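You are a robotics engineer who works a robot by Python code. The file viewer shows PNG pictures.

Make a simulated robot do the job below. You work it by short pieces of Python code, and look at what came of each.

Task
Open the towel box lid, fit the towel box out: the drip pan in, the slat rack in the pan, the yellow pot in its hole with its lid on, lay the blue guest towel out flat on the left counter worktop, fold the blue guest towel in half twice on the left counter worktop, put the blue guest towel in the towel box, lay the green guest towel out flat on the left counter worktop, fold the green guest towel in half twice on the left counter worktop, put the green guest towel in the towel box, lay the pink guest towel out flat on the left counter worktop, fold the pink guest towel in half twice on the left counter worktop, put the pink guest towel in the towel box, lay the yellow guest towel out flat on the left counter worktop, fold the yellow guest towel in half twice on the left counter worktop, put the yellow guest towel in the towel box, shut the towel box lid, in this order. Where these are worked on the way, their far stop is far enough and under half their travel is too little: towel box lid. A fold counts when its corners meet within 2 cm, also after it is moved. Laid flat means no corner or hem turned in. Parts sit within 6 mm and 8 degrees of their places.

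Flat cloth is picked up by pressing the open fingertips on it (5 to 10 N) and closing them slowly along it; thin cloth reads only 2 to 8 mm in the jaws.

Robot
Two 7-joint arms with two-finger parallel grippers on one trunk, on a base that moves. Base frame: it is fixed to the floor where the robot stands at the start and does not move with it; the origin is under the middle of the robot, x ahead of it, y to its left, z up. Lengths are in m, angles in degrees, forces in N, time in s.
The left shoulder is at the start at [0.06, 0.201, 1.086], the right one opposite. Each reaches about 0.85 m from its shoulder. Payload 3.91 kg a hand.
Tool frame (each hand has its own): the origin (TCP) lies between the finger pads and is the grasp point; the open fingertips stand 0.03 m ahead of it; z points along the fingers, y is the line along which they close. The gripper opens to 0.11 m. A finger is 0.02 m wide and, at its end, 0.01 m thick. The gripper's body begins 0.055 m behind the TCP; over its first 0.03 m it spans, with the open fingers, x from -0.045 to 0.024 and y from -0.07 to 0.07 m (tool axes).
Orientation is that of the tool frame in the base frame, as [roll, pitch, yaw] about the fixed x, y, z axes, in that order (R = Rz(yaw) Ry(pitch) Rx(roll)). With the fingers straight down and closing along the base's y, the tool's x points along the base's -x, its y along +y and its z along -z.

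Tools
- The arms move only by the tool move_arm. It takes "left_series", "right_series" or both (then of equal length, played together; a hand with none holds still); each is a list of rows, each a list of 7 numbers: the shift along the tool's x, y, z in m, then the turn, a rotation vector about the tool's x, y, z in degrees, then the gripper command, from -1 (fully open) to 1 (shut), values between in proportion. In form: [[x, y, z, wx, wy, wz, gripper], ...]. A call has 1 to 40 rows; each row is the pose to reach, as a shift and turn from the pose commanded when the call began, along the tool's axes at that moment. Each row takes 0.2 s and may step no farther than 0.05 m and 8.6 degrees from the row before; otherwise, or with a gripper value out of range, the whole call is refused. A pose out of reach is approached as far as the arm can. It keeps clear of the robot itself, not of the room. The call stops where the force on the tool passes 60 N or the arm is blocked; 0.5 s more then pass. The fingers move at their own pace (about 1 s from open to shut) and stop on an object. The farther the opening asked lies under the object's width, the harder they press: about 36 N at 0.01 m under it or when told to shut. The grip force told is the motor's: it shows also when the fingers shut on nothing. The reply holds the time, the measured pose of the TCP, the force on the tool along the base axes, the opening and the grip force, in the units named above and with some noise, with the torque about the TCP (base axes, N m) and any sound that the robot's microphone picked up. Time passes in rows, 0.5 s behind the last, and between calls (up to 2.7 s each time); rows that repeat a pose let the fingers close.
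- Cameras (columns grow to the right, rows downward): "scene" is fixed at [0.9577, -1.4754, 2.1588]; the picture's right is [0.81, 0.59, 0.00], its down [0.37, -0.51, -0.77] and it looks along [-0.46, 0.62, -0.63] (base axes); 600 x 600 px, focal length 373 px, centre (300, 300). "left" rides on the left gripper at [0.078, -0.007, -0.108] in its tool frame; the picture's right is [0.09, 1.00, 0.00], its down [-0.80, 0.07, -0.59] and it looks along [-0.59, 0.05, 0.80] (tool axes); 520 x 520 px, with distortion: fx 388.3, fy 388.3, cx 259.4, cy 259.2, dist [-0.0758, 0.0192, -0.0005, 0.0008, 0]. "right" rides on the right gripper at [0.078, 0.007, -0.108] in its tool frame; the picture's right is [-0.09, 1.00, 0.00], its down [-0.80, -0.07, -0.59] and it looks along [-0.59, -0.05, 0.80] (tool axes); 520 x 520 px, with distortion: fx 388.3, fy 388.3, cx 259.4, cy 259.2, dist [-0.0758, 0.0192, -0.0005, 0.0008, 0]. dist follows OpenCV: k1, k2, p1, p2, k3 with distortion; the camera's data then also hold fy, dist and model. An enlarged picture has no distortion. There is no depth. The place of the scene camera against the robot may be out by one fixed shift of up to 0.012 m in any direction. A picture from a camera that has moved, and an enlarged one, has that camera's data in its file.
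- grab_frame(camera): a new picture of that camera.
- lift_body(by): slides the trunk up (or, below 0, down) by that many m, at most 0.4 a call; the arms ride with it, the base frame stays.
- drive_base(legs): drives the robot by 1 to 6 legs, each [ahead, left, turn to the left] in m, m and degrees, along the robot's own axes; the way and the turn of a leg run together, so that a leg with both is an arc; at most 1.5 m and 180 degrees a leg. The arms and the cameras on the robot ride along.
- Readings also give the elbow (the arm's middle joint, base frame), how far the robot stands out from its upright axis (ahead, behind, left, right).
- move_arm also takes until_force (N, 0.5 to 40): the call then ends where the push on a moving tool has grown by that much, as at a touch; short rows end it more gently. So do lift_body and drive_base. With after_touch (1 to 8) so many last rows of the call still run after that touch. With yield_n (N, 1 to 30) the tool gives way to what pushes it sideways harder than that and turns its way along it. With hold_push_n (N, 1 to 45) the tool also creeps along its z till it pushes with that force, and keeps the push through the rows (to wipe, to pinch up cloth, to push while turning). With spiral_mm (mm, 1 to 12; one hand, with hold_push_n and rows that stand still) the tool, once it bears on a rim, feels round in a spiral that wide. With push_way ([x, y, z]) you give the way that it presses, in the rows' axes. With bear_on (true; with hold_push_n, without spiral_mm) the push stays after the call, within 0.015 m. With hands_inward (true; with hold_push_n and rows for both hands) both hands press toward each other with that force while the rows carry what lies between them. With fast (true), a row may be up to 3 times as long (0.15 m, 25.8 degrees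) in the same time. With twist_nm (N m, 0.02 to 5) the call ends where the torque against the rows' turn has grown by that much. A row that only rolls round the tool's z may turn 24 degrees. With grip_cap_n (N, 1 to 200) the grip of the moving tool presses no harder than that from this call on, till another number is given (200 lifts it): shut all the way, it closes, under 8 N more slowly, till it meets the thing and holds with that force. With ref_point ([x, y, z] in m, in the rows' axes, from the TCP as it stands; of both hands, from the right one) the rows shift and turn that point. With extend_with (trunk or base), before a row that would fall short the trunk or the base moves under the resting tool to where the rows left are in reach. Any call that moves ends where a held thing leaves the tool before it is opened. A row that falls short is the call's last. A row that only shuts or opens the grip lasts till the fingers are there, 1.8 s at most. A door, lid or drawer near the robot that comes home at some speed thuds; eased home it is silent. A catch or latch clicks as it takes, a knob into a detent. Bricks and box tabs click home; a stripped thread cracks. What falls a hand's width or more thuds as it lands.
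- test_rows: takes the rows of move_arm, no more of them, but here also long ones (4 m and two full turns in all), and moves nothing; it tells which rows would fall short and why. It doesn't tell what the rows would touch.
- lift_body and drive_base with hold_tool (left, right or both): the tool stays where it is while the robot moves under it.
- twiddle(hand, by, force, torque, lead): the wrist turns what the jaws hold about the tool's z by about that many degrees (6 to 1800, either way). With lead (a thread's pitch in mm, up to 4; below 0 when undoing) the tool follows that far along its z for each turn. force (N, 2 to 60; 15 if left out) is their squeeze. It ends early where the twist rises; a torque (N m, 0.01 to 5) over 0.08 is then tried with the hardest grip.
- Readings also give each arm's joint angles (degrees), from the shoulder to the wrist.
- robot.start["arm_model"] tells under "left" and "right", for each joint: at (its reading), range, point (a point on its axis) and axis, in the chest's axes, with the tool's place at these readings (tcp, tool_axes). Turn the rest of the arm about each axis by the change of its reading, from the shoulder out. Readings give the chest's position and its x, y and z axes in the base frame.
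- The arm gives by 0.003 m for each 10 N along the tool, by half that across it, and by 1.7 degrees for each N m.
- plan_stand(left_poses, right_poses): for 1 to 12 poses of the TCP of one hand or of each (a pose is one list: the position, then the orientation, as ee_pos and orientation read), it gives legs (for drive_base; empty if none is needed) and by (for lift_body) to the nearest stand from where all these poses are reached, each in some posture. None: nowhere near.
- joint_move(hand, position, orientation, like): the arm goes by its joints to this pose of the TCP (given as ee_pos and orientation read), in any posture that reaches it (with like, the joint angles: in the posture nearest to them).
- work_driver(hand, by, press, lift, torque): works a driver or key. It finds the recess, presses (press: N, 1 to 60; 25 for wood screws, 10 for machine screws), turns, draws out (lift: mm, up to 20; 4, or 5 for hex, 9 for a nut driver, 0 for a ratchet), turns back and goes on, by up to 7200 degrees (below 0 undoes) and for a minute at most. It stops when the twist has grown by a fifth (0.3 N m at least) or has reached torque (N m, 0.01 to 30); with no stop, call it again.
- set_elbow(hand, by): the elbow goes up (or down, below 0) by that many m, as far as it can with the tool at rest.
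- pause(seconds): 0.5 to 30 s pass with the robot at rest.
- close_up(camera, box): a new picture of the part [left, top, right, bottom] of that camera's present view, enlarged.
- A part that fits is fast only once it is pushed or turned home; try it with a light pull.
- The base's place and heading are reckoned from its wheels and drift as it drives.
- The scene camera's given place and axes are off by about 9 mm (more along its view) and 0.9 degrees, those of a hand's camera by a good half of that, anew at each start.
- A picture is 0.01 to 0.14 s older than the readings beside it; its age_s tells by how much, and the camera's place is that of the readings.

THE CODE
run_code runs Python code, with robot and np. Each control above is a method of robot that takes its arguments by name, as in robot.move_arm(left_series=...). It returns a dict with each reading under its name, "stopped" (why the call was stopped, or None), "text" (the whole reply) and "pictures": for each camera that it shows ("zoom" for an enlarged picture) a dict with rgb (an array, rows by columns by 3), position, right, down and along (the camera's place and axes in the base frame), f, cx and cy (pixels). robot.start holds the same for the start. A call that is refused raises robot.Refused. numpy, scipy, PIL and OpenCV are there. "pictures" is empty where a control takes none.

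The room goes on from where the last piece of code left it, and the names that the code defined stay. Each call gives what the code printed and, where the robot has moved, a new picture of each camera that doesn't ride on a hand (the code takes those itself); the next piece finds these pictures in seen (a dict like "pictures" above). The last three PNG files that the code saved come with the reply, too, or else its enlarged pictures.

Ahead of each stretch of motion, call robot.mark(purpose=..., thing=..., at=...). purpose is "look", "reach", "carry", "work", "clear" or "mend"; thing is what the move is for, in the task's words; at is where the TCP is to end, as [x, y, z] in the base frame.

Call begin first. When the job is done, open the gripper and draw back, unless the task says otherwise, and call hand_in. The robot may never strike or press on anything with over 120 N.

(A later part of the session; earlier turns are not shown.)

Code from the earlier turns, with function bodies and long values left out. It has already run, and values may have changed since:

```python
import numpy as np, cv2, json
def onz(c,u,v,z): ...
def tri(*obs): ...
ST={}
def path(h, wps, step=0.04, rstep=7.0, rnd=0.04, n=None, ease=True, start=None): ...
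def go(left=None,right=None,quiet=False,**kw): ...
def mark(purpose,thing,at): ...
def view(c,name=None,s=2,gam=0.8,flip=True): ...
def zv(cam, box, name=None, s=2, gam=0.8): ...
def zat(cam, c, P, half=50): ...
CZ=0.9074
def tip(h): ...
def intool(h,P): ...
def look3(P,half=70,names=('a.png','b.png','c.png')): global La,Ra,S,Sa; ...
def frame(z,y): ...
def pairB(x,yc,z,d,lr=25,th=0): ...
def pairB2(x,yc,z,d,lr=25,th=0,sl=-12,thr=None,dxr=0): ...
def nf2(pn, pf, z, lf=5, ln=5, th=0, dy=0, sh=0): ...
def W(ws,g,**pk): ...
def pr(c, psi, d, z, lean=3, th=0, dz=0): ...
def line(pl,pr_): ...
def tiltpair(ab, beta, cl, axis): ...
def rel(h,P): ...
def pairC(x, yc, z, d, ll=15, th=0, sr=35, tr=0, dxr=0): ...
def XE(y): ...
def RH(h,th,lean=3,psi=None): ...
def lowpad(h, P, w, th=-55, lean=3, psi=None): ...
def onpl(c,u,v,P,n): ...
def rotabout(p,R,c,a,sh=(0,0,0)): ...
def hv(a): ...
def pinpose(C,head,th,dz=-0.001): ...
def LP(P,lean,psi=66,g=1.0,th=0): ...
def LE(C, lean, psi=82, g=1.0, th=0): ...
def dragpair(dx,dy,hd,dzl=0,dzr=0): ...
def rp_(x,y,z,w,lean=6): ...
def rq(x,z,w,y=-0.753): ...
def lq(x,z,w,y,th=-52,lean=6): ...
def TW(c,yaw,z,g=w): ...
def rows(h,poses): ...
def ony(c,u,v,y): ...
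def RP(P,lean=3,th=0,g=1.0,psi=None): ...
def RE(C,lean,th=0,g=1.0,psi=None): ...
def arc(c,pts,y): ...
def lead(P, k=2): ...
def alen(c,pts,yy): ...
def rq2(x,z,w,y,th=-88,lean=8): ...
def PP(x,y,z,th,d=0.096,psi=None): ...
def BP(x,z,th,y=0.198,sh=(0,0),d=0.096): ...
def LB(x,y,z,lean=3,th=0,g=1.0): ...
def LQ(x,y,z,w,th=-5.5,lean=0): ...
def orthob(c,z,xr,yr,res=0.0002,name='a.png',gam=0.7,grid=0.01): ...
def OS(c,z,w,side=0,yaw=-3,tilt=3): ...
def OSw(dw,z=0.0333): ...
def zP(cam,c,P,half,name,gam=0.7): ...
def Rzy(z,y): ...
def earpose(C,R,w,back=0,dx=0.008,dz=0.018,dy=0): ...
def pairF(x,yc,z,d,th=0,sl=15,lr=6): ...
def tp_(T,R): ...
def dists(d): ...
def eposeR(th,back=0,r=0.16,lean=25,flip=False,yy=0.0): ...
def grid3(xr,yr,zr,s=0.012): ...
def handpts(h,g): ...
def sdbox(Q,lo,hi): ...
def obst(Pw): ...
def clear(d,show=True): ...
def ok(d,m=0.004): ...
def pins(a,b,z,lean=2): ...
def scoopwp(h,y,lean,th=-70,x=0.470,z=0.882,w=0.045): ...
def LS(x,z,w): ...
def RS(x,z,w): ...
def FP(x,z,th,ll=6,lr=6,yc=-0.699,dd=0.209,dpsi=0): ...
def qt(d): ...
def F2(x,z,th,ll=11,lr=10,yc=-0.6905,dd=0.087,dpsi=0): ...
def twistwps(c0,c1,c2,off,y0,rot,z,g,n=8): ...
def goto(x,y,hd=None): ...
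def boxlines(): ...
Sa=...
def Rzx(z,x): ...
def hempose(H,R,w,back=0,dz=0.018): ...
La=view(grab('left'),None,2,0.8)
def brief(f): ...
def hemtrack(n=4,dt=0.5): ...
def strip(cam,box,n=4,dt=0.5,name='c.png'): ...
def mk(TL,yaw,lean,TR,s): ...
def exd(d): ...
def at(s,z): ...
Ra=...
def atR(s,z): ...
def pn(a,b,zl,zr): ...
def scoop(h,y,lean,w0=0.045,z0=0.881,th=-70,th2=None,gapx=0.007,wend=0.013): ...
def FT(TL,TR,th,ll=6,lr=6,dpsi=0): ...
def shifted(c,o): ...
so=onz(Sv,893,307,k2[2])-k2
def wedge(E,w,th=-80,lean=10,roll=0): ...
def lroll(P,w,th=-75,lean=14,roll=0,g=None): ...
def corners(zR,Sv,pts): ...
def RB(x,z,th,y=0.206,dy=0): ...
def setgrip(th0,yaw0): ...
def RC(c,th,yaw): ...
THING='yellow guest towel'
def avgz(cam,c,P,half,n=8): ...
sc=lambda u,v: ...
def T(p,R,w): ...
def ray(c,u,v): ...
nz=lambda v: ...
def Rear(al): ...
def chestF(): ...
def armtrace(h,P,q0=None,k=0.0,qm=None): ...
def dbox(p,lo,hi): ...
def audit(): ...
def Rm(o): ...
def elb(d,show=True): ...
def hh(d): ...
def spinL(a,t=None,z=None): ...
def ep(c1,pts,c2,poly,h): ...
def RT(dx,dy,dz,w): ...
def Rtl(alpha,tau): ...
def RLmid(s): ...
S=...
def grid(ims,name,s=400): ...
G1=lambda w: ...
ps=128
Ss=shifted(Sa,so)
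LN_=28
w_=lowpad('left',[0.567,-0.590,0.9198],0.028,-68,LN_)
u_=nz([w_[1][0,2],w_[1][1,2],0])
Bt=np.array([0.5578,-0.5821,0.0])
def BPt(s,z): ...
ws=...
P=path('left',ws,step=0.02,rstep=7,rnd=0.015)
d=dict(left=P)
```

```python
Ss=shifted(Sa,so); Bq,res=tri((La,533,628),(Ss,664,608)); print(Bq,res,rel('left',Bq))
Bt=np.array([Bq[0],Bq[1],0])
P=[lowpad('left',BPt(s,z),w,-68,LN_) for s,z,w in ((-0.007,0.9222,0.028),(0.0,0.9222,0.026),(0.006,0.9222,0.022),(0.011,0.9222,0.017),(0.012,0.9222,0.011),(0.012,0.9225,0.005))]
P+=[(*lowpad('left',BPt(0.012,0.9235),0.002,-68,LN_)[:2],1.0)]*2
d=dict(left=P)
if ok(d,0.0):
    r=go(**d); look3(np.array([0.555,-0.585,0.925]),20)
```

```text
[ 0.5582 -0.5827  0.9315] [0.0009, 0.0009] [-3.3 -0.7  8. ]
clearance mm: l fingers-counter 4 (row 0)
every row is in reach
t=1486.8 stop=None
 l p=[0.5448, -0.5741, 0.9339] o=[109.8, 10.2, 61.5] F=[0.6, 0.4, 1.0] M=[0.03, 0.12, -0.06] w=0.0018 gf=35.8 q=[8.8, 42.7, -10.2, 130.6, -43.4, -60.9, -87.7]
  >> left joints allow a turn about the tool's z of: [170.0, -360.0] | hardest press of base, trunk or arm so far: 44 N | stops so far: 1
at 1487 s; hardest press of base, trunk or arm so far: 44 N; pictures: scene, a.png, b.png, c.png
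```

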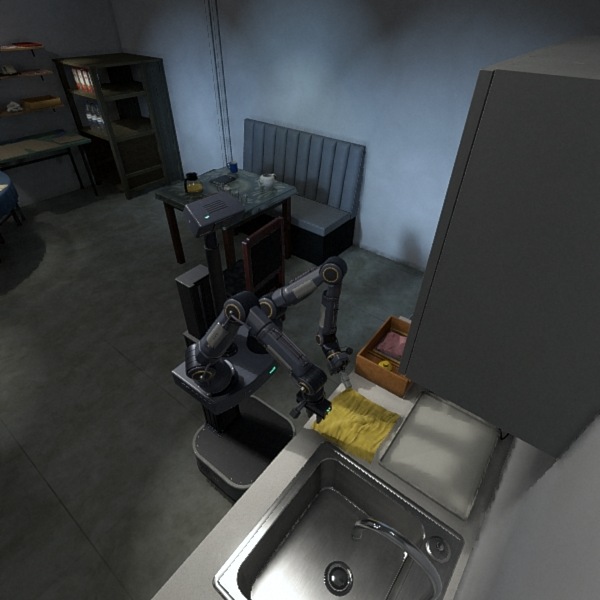

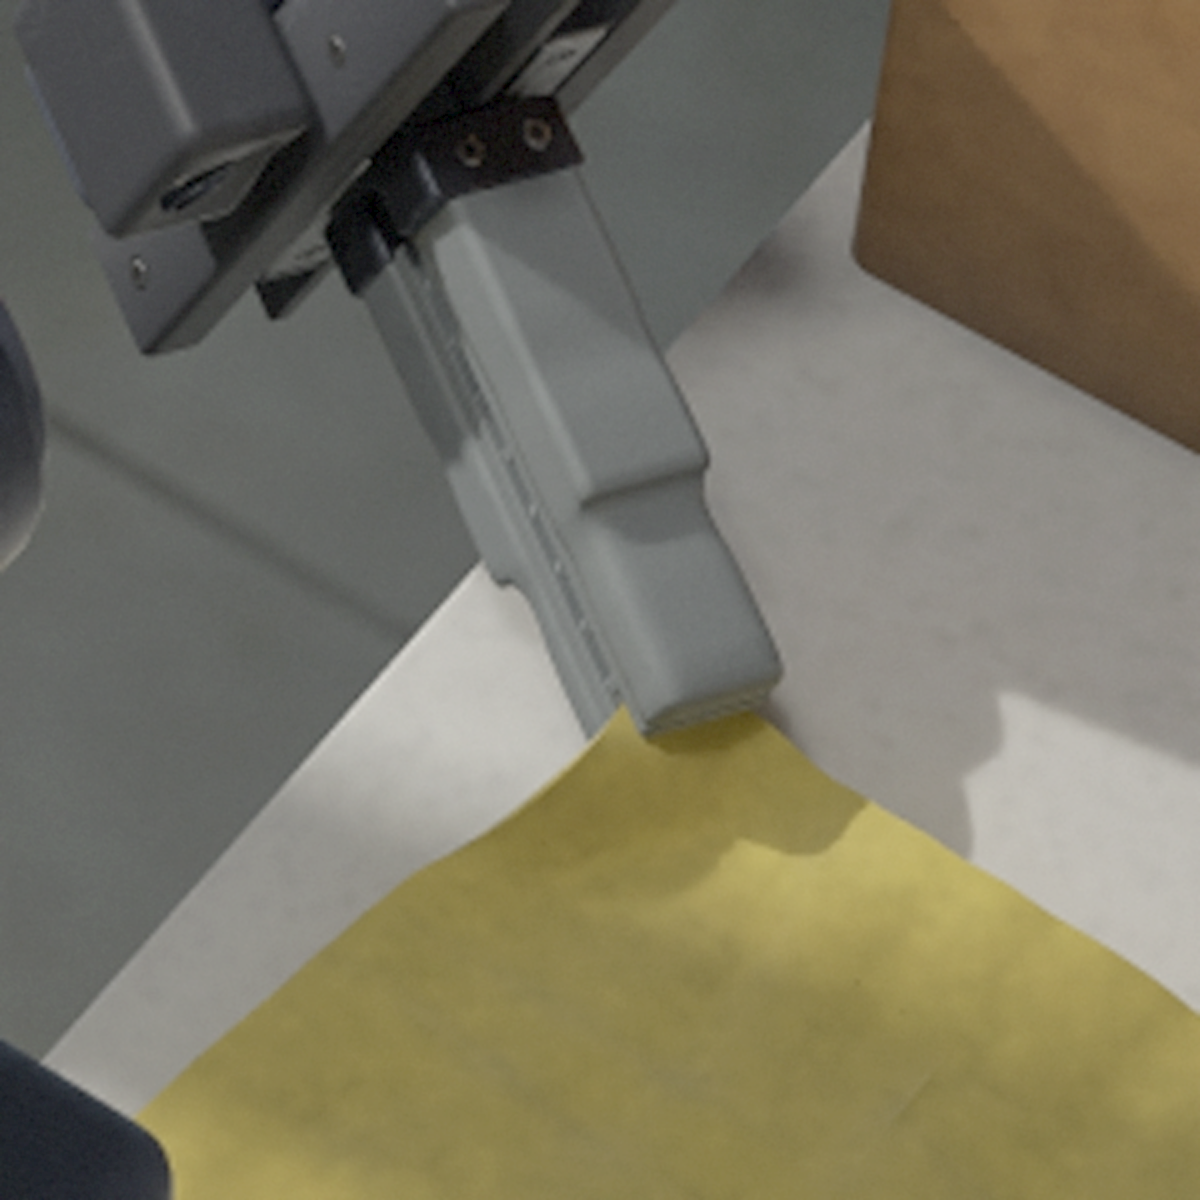

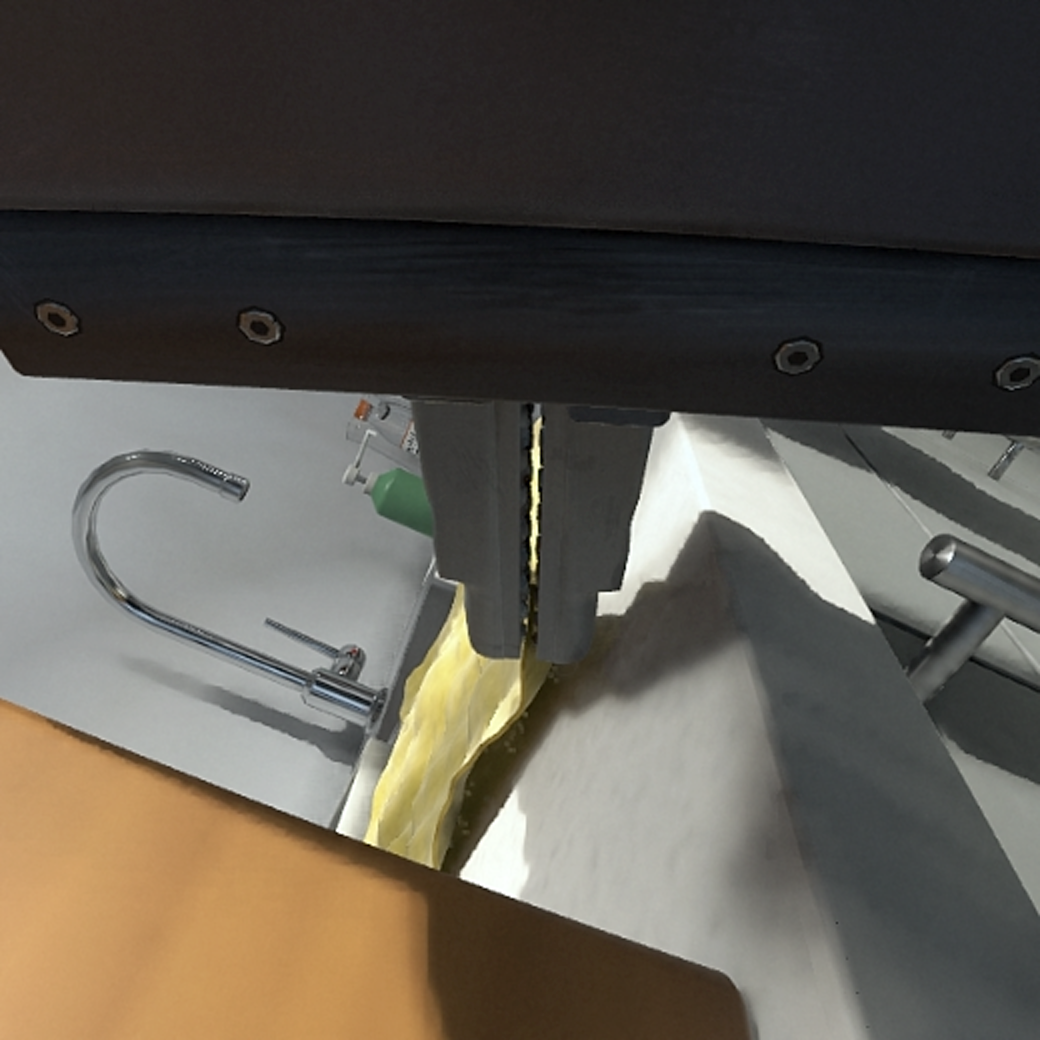

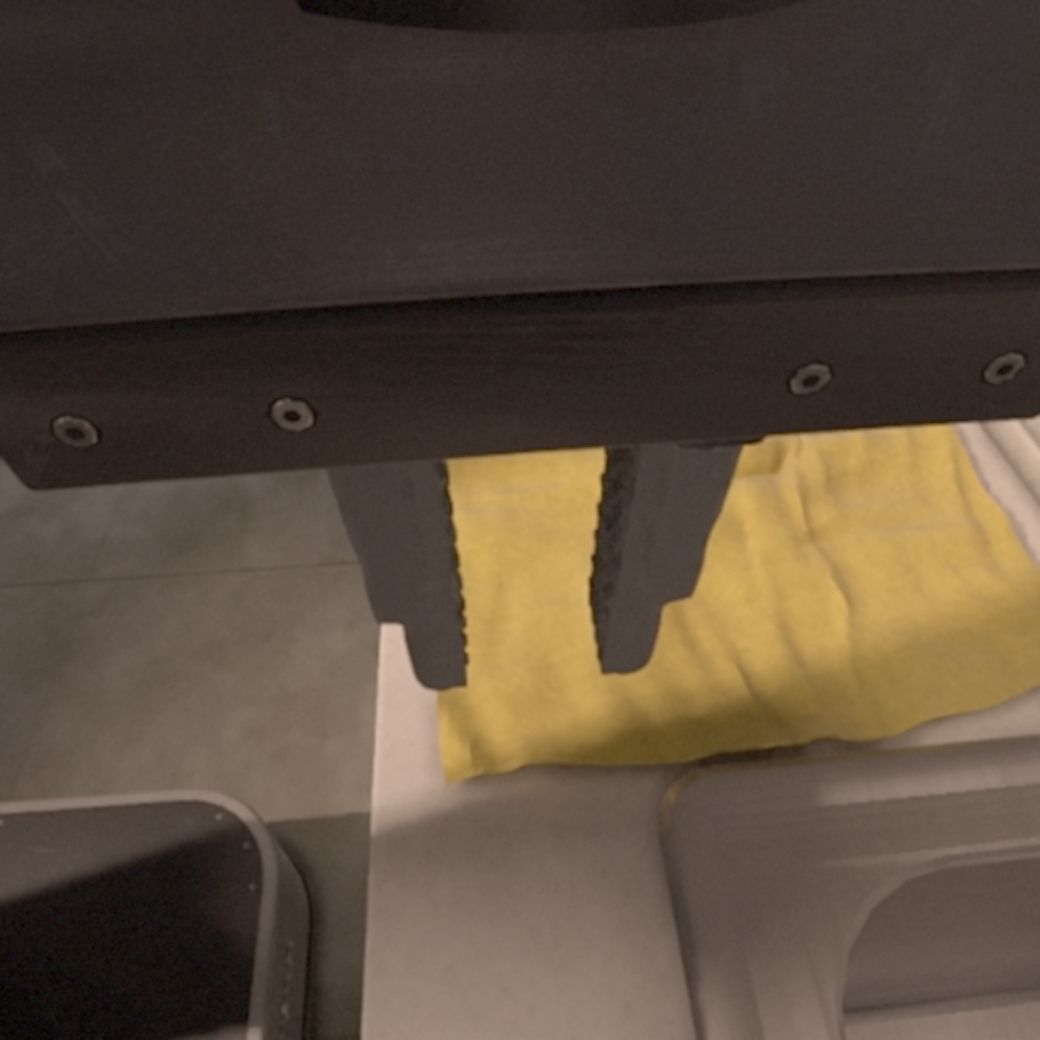

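```python
def LPad(s,z,th,w=None): 
    q=lowpad('left',BPt(s,z),0.002 if w is None else w,th,LN_); return (q[0],q[1],1.0 if w is None else q[2])
P=path('left',[LPad(0.015,0.94,-74),LPad(0.024,0.964,-82)],step=0.012,rnd=0.005)
P+=[P[-1]]*2
st_=P[-1]
P+=[LPad(0.021,0.956,-79),LPad(0.016,0.944,-75),LPad(0.012,0.932,-71),LPad(0.0105,0.9245,-68),LPad(0.010,0.9228,-68,0.008),LPad(0.010,0.9228,-68,0.014),LPad(0.007,0.9225,-68,0.016),LPad(-0.002,0.9225,-68,0.018),LPad(-0.014,0.9235,-67,0.018),LPad(-0.024,0.927,-65,0.018)]
d=dict(left=P); print(len(P))
if ok(d,0.0) and elb(d):
    r=go(**d); look3(np.array([0.555,-0.585,0.925]),20)
```

```text
17
clearance mm: l body-counter 22 (row 4), l fingers-counter 4 (row 13)
every row is in reach
left arm clear 110 mm (box, row 12) q end [  7.  37. -16. 135. -49. -60. -82.] elbow [array([ 0.33, -0.4 ,  1.33]), array([ 0.33, -0.41,  1.33])]
t=1491.6 stop=None
 l p=[0.519, -0.5553, 0.9459] o=[112.2, 11.6, 62.0] F=[0.4, 0.6, 0.8] M=[0.03, 0.09, -0.07] w=0.0184 gf=0.2 q=[11.0, 36.6, -12.1, 134.9, -48.9, -58.1, -84.2]
  >> left joints allow a turn about the tool's z of: [160.0, -360.0] | hardest press of base, trunk or arm so far: 44 N | stops so far: 1
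at 1492 s; hardest press of base, trunk or arm so far: 44 N; pictures: scene, a.png, b.png, c.png
```

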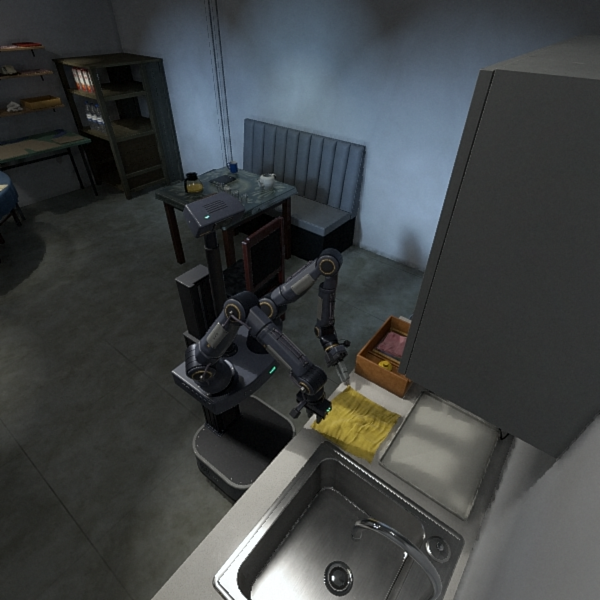

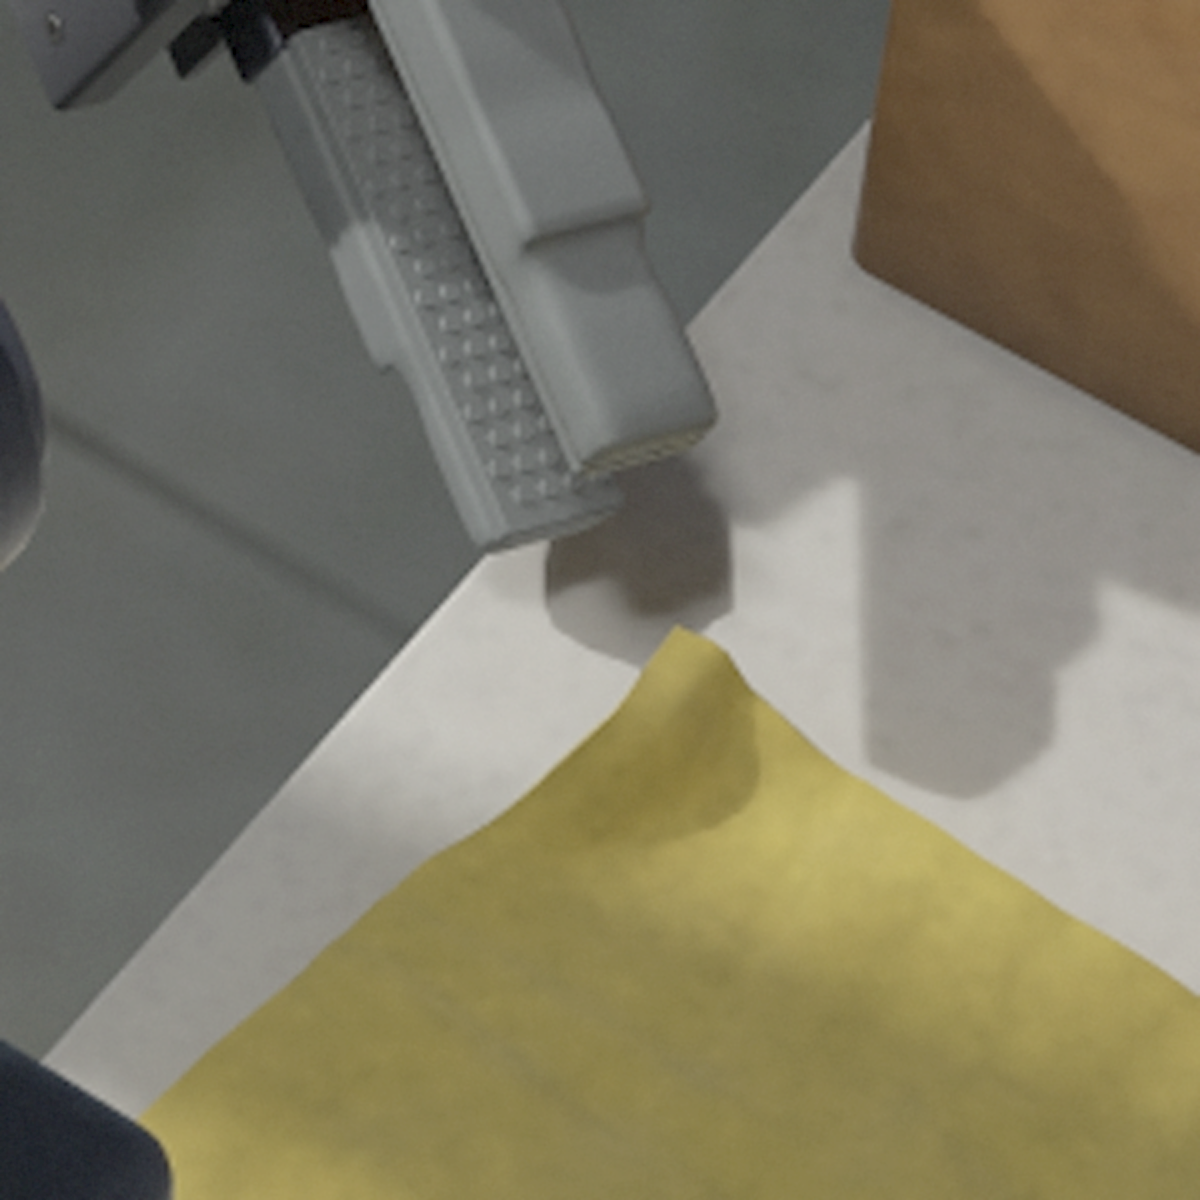

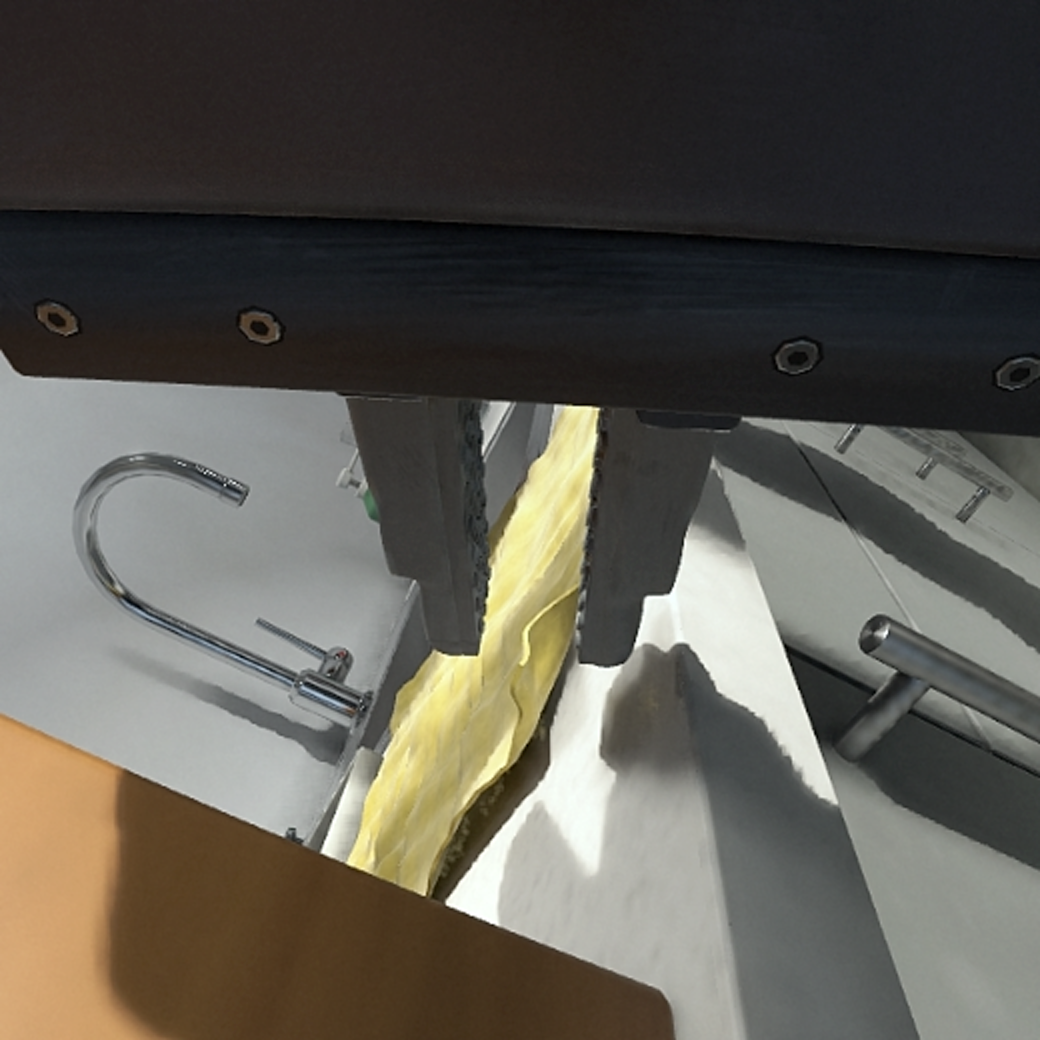

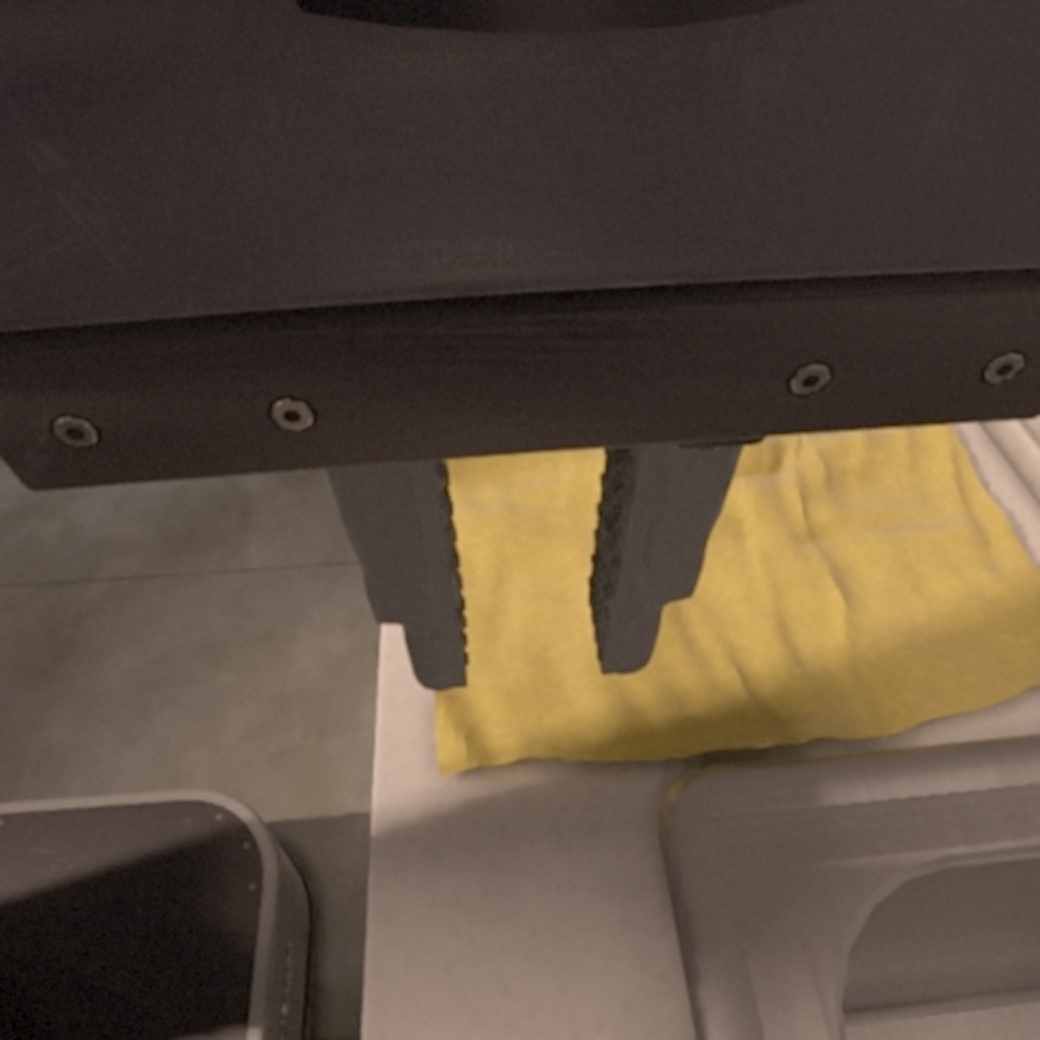

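```python
Ss=shifted(Sa,so); zL=zv('left',(420,560,660,800),'b.png',2,1.0)
print(tri((La,524,664),(Ss,679,626)))
```

```text
(array([ 0.5597, -0.5818,  0.9279]), [0.0003, 0.0003])
at 1492 s; hardest press of base, trunk or arm so far: 44 N; pictures: b.png
```

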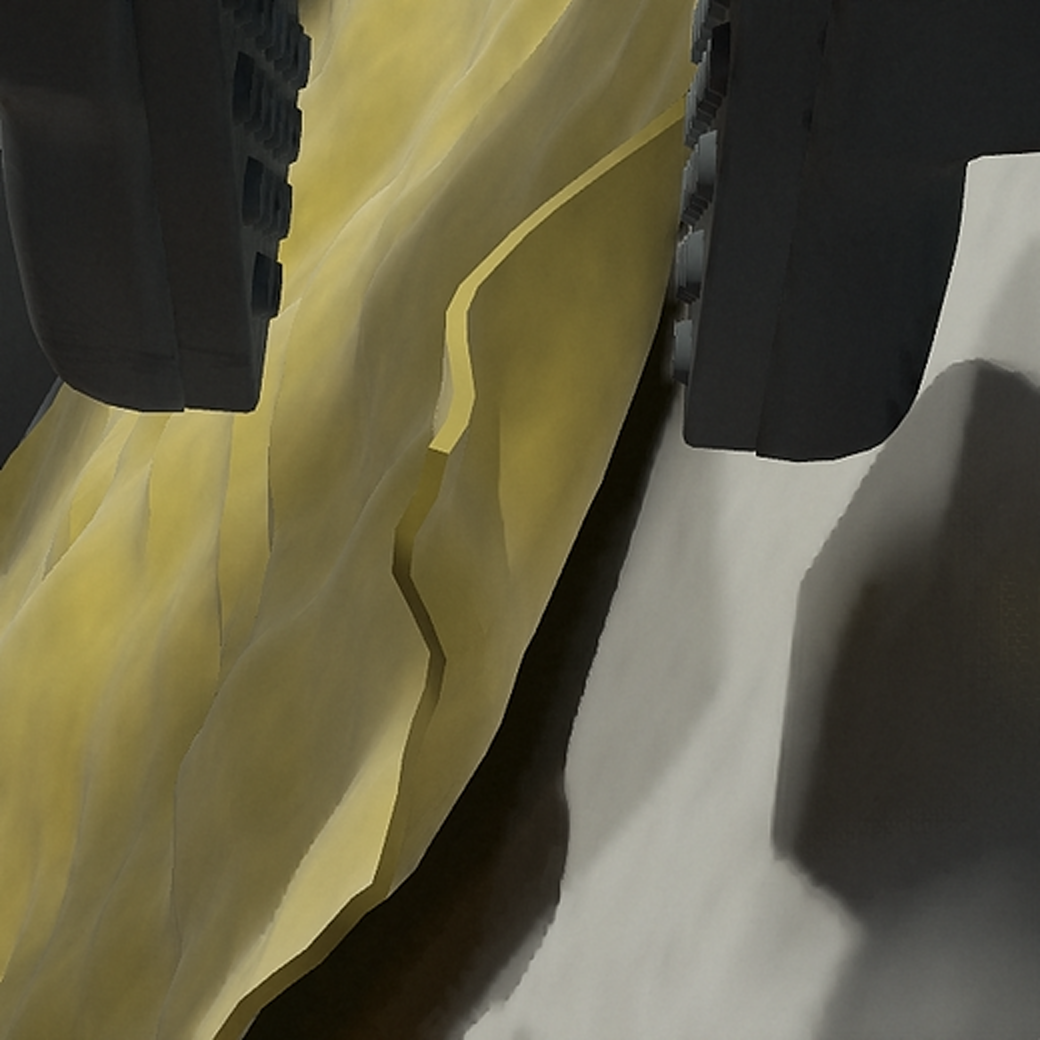

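```python
ps=118
ws=[(*lowpad('left',[0.535,-0.572,0.95],0.002,-45,20)[:2],1.0),(*lowpad('left',[0.558,-0.586,0.962],0.002,-18,8)[:2],1.0),LP([0.573,-0.593,0.945],0,ps),LP([0.572,-0.592,0.931],0,ps)]
P=path('left',ws,step=0.018,rstep=7.5,rnd=0.012)
P+=[LP(p,0,ps) for p in ([0.569,-0.590,0.925],[0.566,-0.5875,0.919],[0.564,-0.586,0.914],[0.5635,-0.5855,0.9103],[0.5635,-0.5855,0.9100])]
d=dict(left=P); print(len(P)); mark('work',THING,P[-1][0])
if ok(d,0.0) and elb(d) and hh(d):
    r=go(**d); print(tip('left')); look3(np.array([0.555,-0.585,0.925]),20)
```

```text
19
clearance mm: l body-box 25 (row 18), l fingers-counter 3 (row 18)
every row is in reach
left arm clear 101 mm (box, row 18) q end [ -9.  41.  -0.  93. -25.  52. -35.] elbow [array([ 0.35, -0.47,  1.34]), array([ 0.35, -0.47,  1.34])]
hands apart 151 mm (row 11)
t=1495.7 stop=None
 l p=[0.5651, -0.5859, 0.9417] o=[180.0, 0.1, 117.9] F=[0.3, -0.1, 6.0] M=[-0.06, 0.03, 0.01] w=0.0000 gf=28.0 q=[-8.5, 40.8, 0.6, 93.0, -25.9, 52.3, -34.1]
  >> left joints allow a turn about the tool's z of: [160.0, -270.0] | hardest press of base, trunk or arm so far: 44 N | stops so far: 1
[ 0.5651 -0.5859  0.9117]
at 1496 s; hardest press of base, trunk or arm so far: 44 N; pictures: scene, a.png, b.png, c.png
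```

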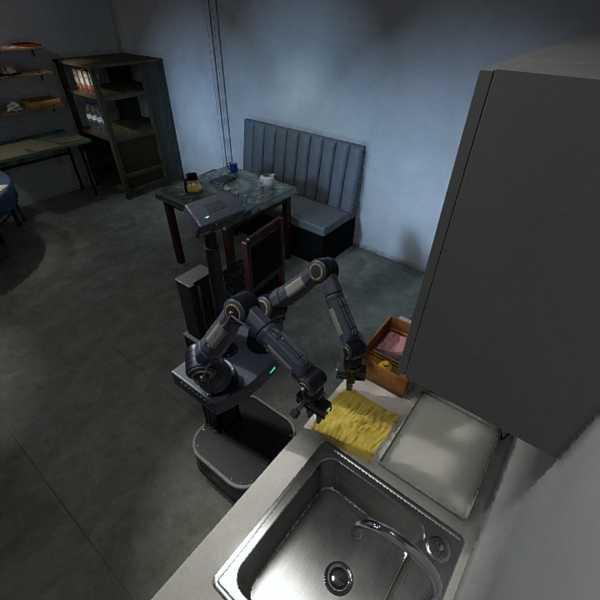

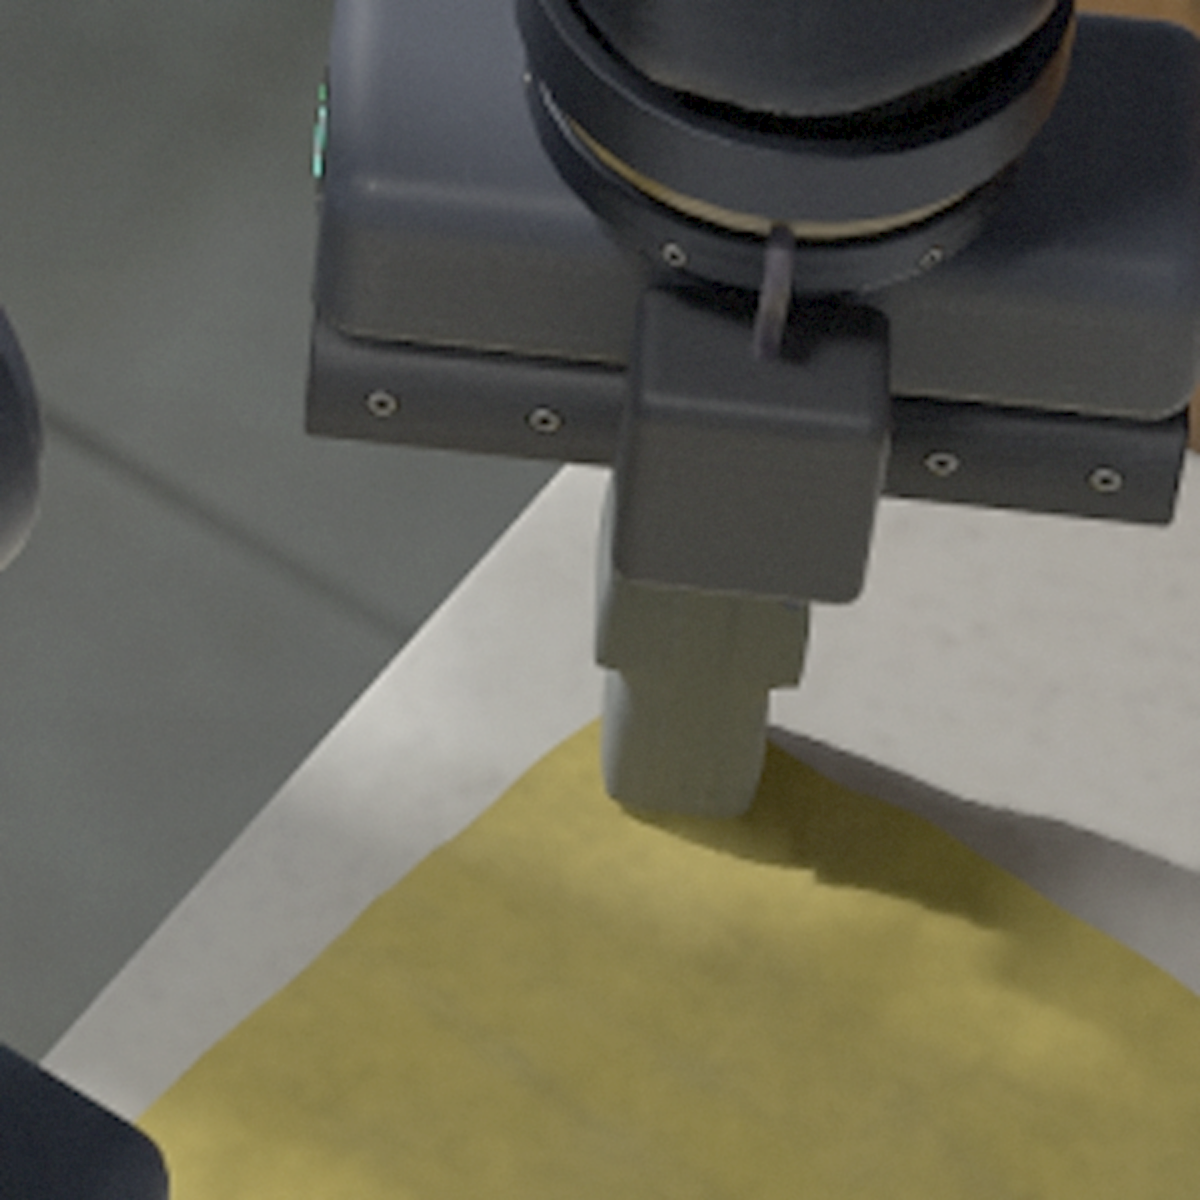

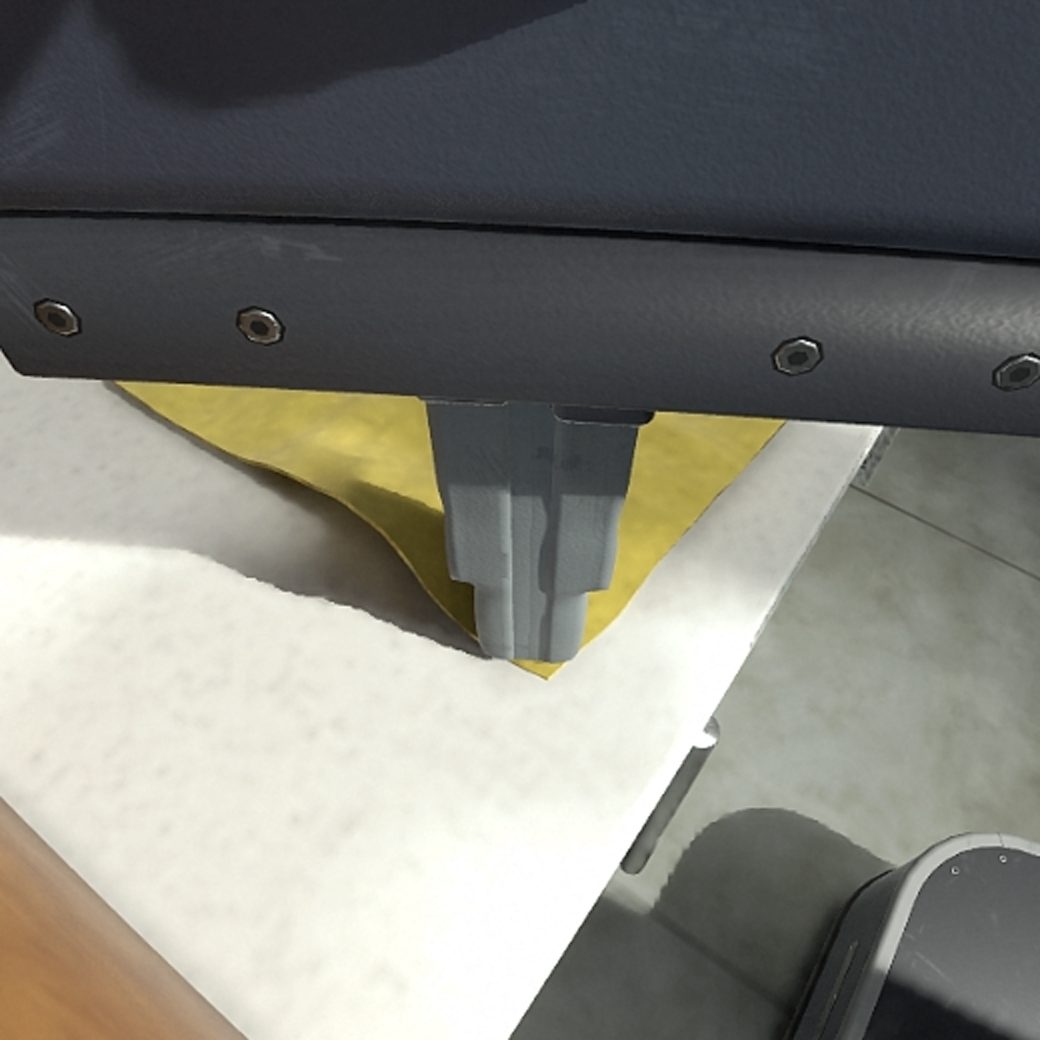

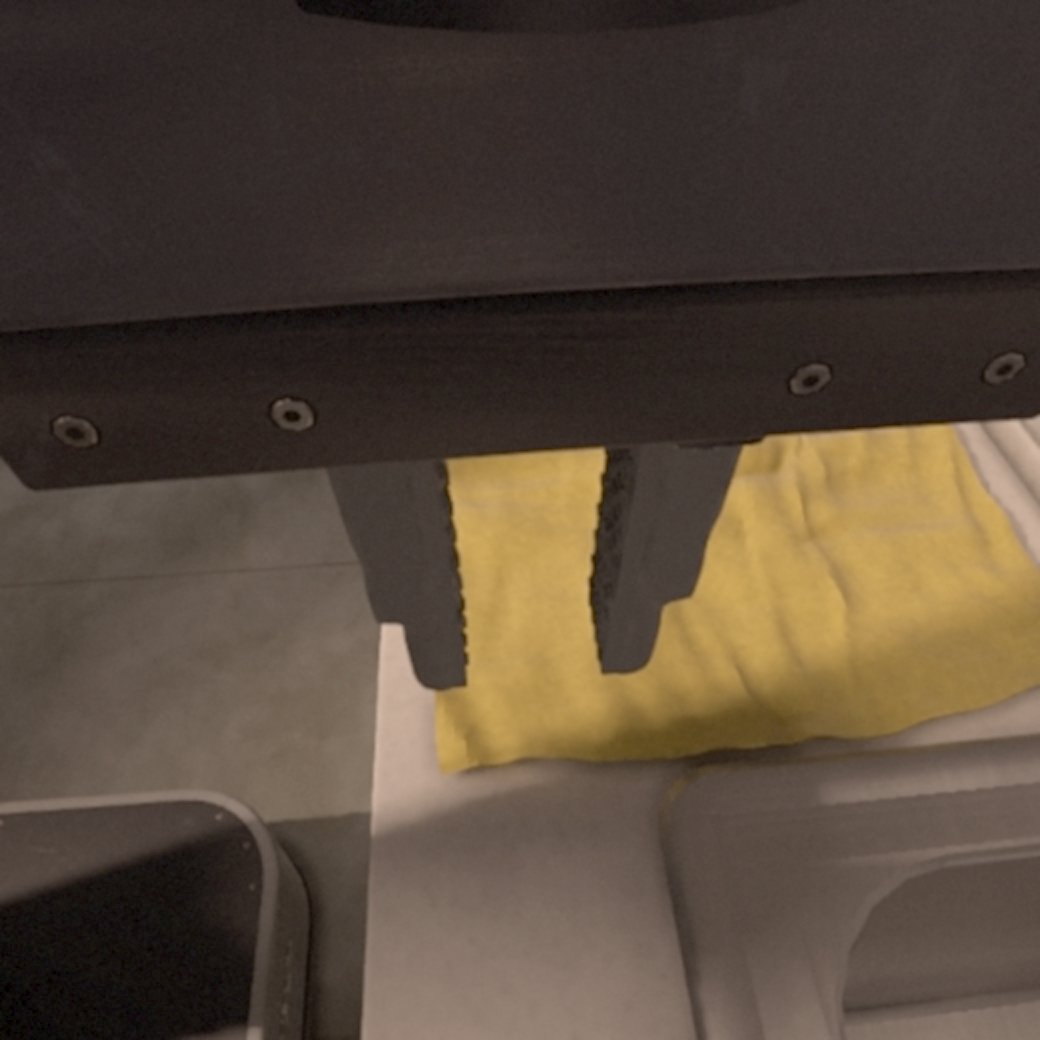

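```python
r=go(left=[LP([0.562,-0.585,0.9102],0,ps),LP([0.5603,-0.5845,0.9102],0,ps)])
robot.pause(seconds=5)
P=path('left',[LP([0.5603,-0.5845,0.925],0,ps),LP([0.590,-0.612,0.962],-1,106)],step=0.015,rnd=0.008)
d=dict(left=P); mark('clear',THING,P[-1][0])
if ok(d,0.0):
    r=go(**d); look3(np.array([0.565,-0.59,0.92]),22)
```

```text
t=1496.3 stop=None
 l p=[0.5625, -0.5853, 0.9417] o=[179.9, 0.1, 117.9] F=[1.3, -0.3, 5.6] M=[-0.04, -0.02, 0.02] w=0.0000 gf=27.9 q=[-8.5, 40.4, 0.5, 93.7, -26.0, 51.8, -33.9]
  >> left joints allow a turn about the tool's z of: [160.0, -270.0] | hardest press of base, trunk or arm so far: 44 N | stops so far: 1
clearance mm: l fingers-counter 12 (row 0)
every row is in reach
t=1503.2 stop=None
 l p=[0.5908, -0.6124, 0.9922] o=[-179.9, -0.8, 106.1] F=[0.4, -0.1, 0.6] M=[-0.01, 0.04, 0.02] w=0.0000 gf=27.6 q=[-10.6, 41.5, 4.7, 82.8, -26.0, 63.9, -44.4]
  >> left joints allow a turn about the tool's z of: [140.0, -270.0] | hardest press of base, trunk or arm so far: 44 N | stops so far: 1
at 1503 s; hardest press of base, trunk or arm so far: 44 N; pictures: scene, a.png, b.png, c.png
```

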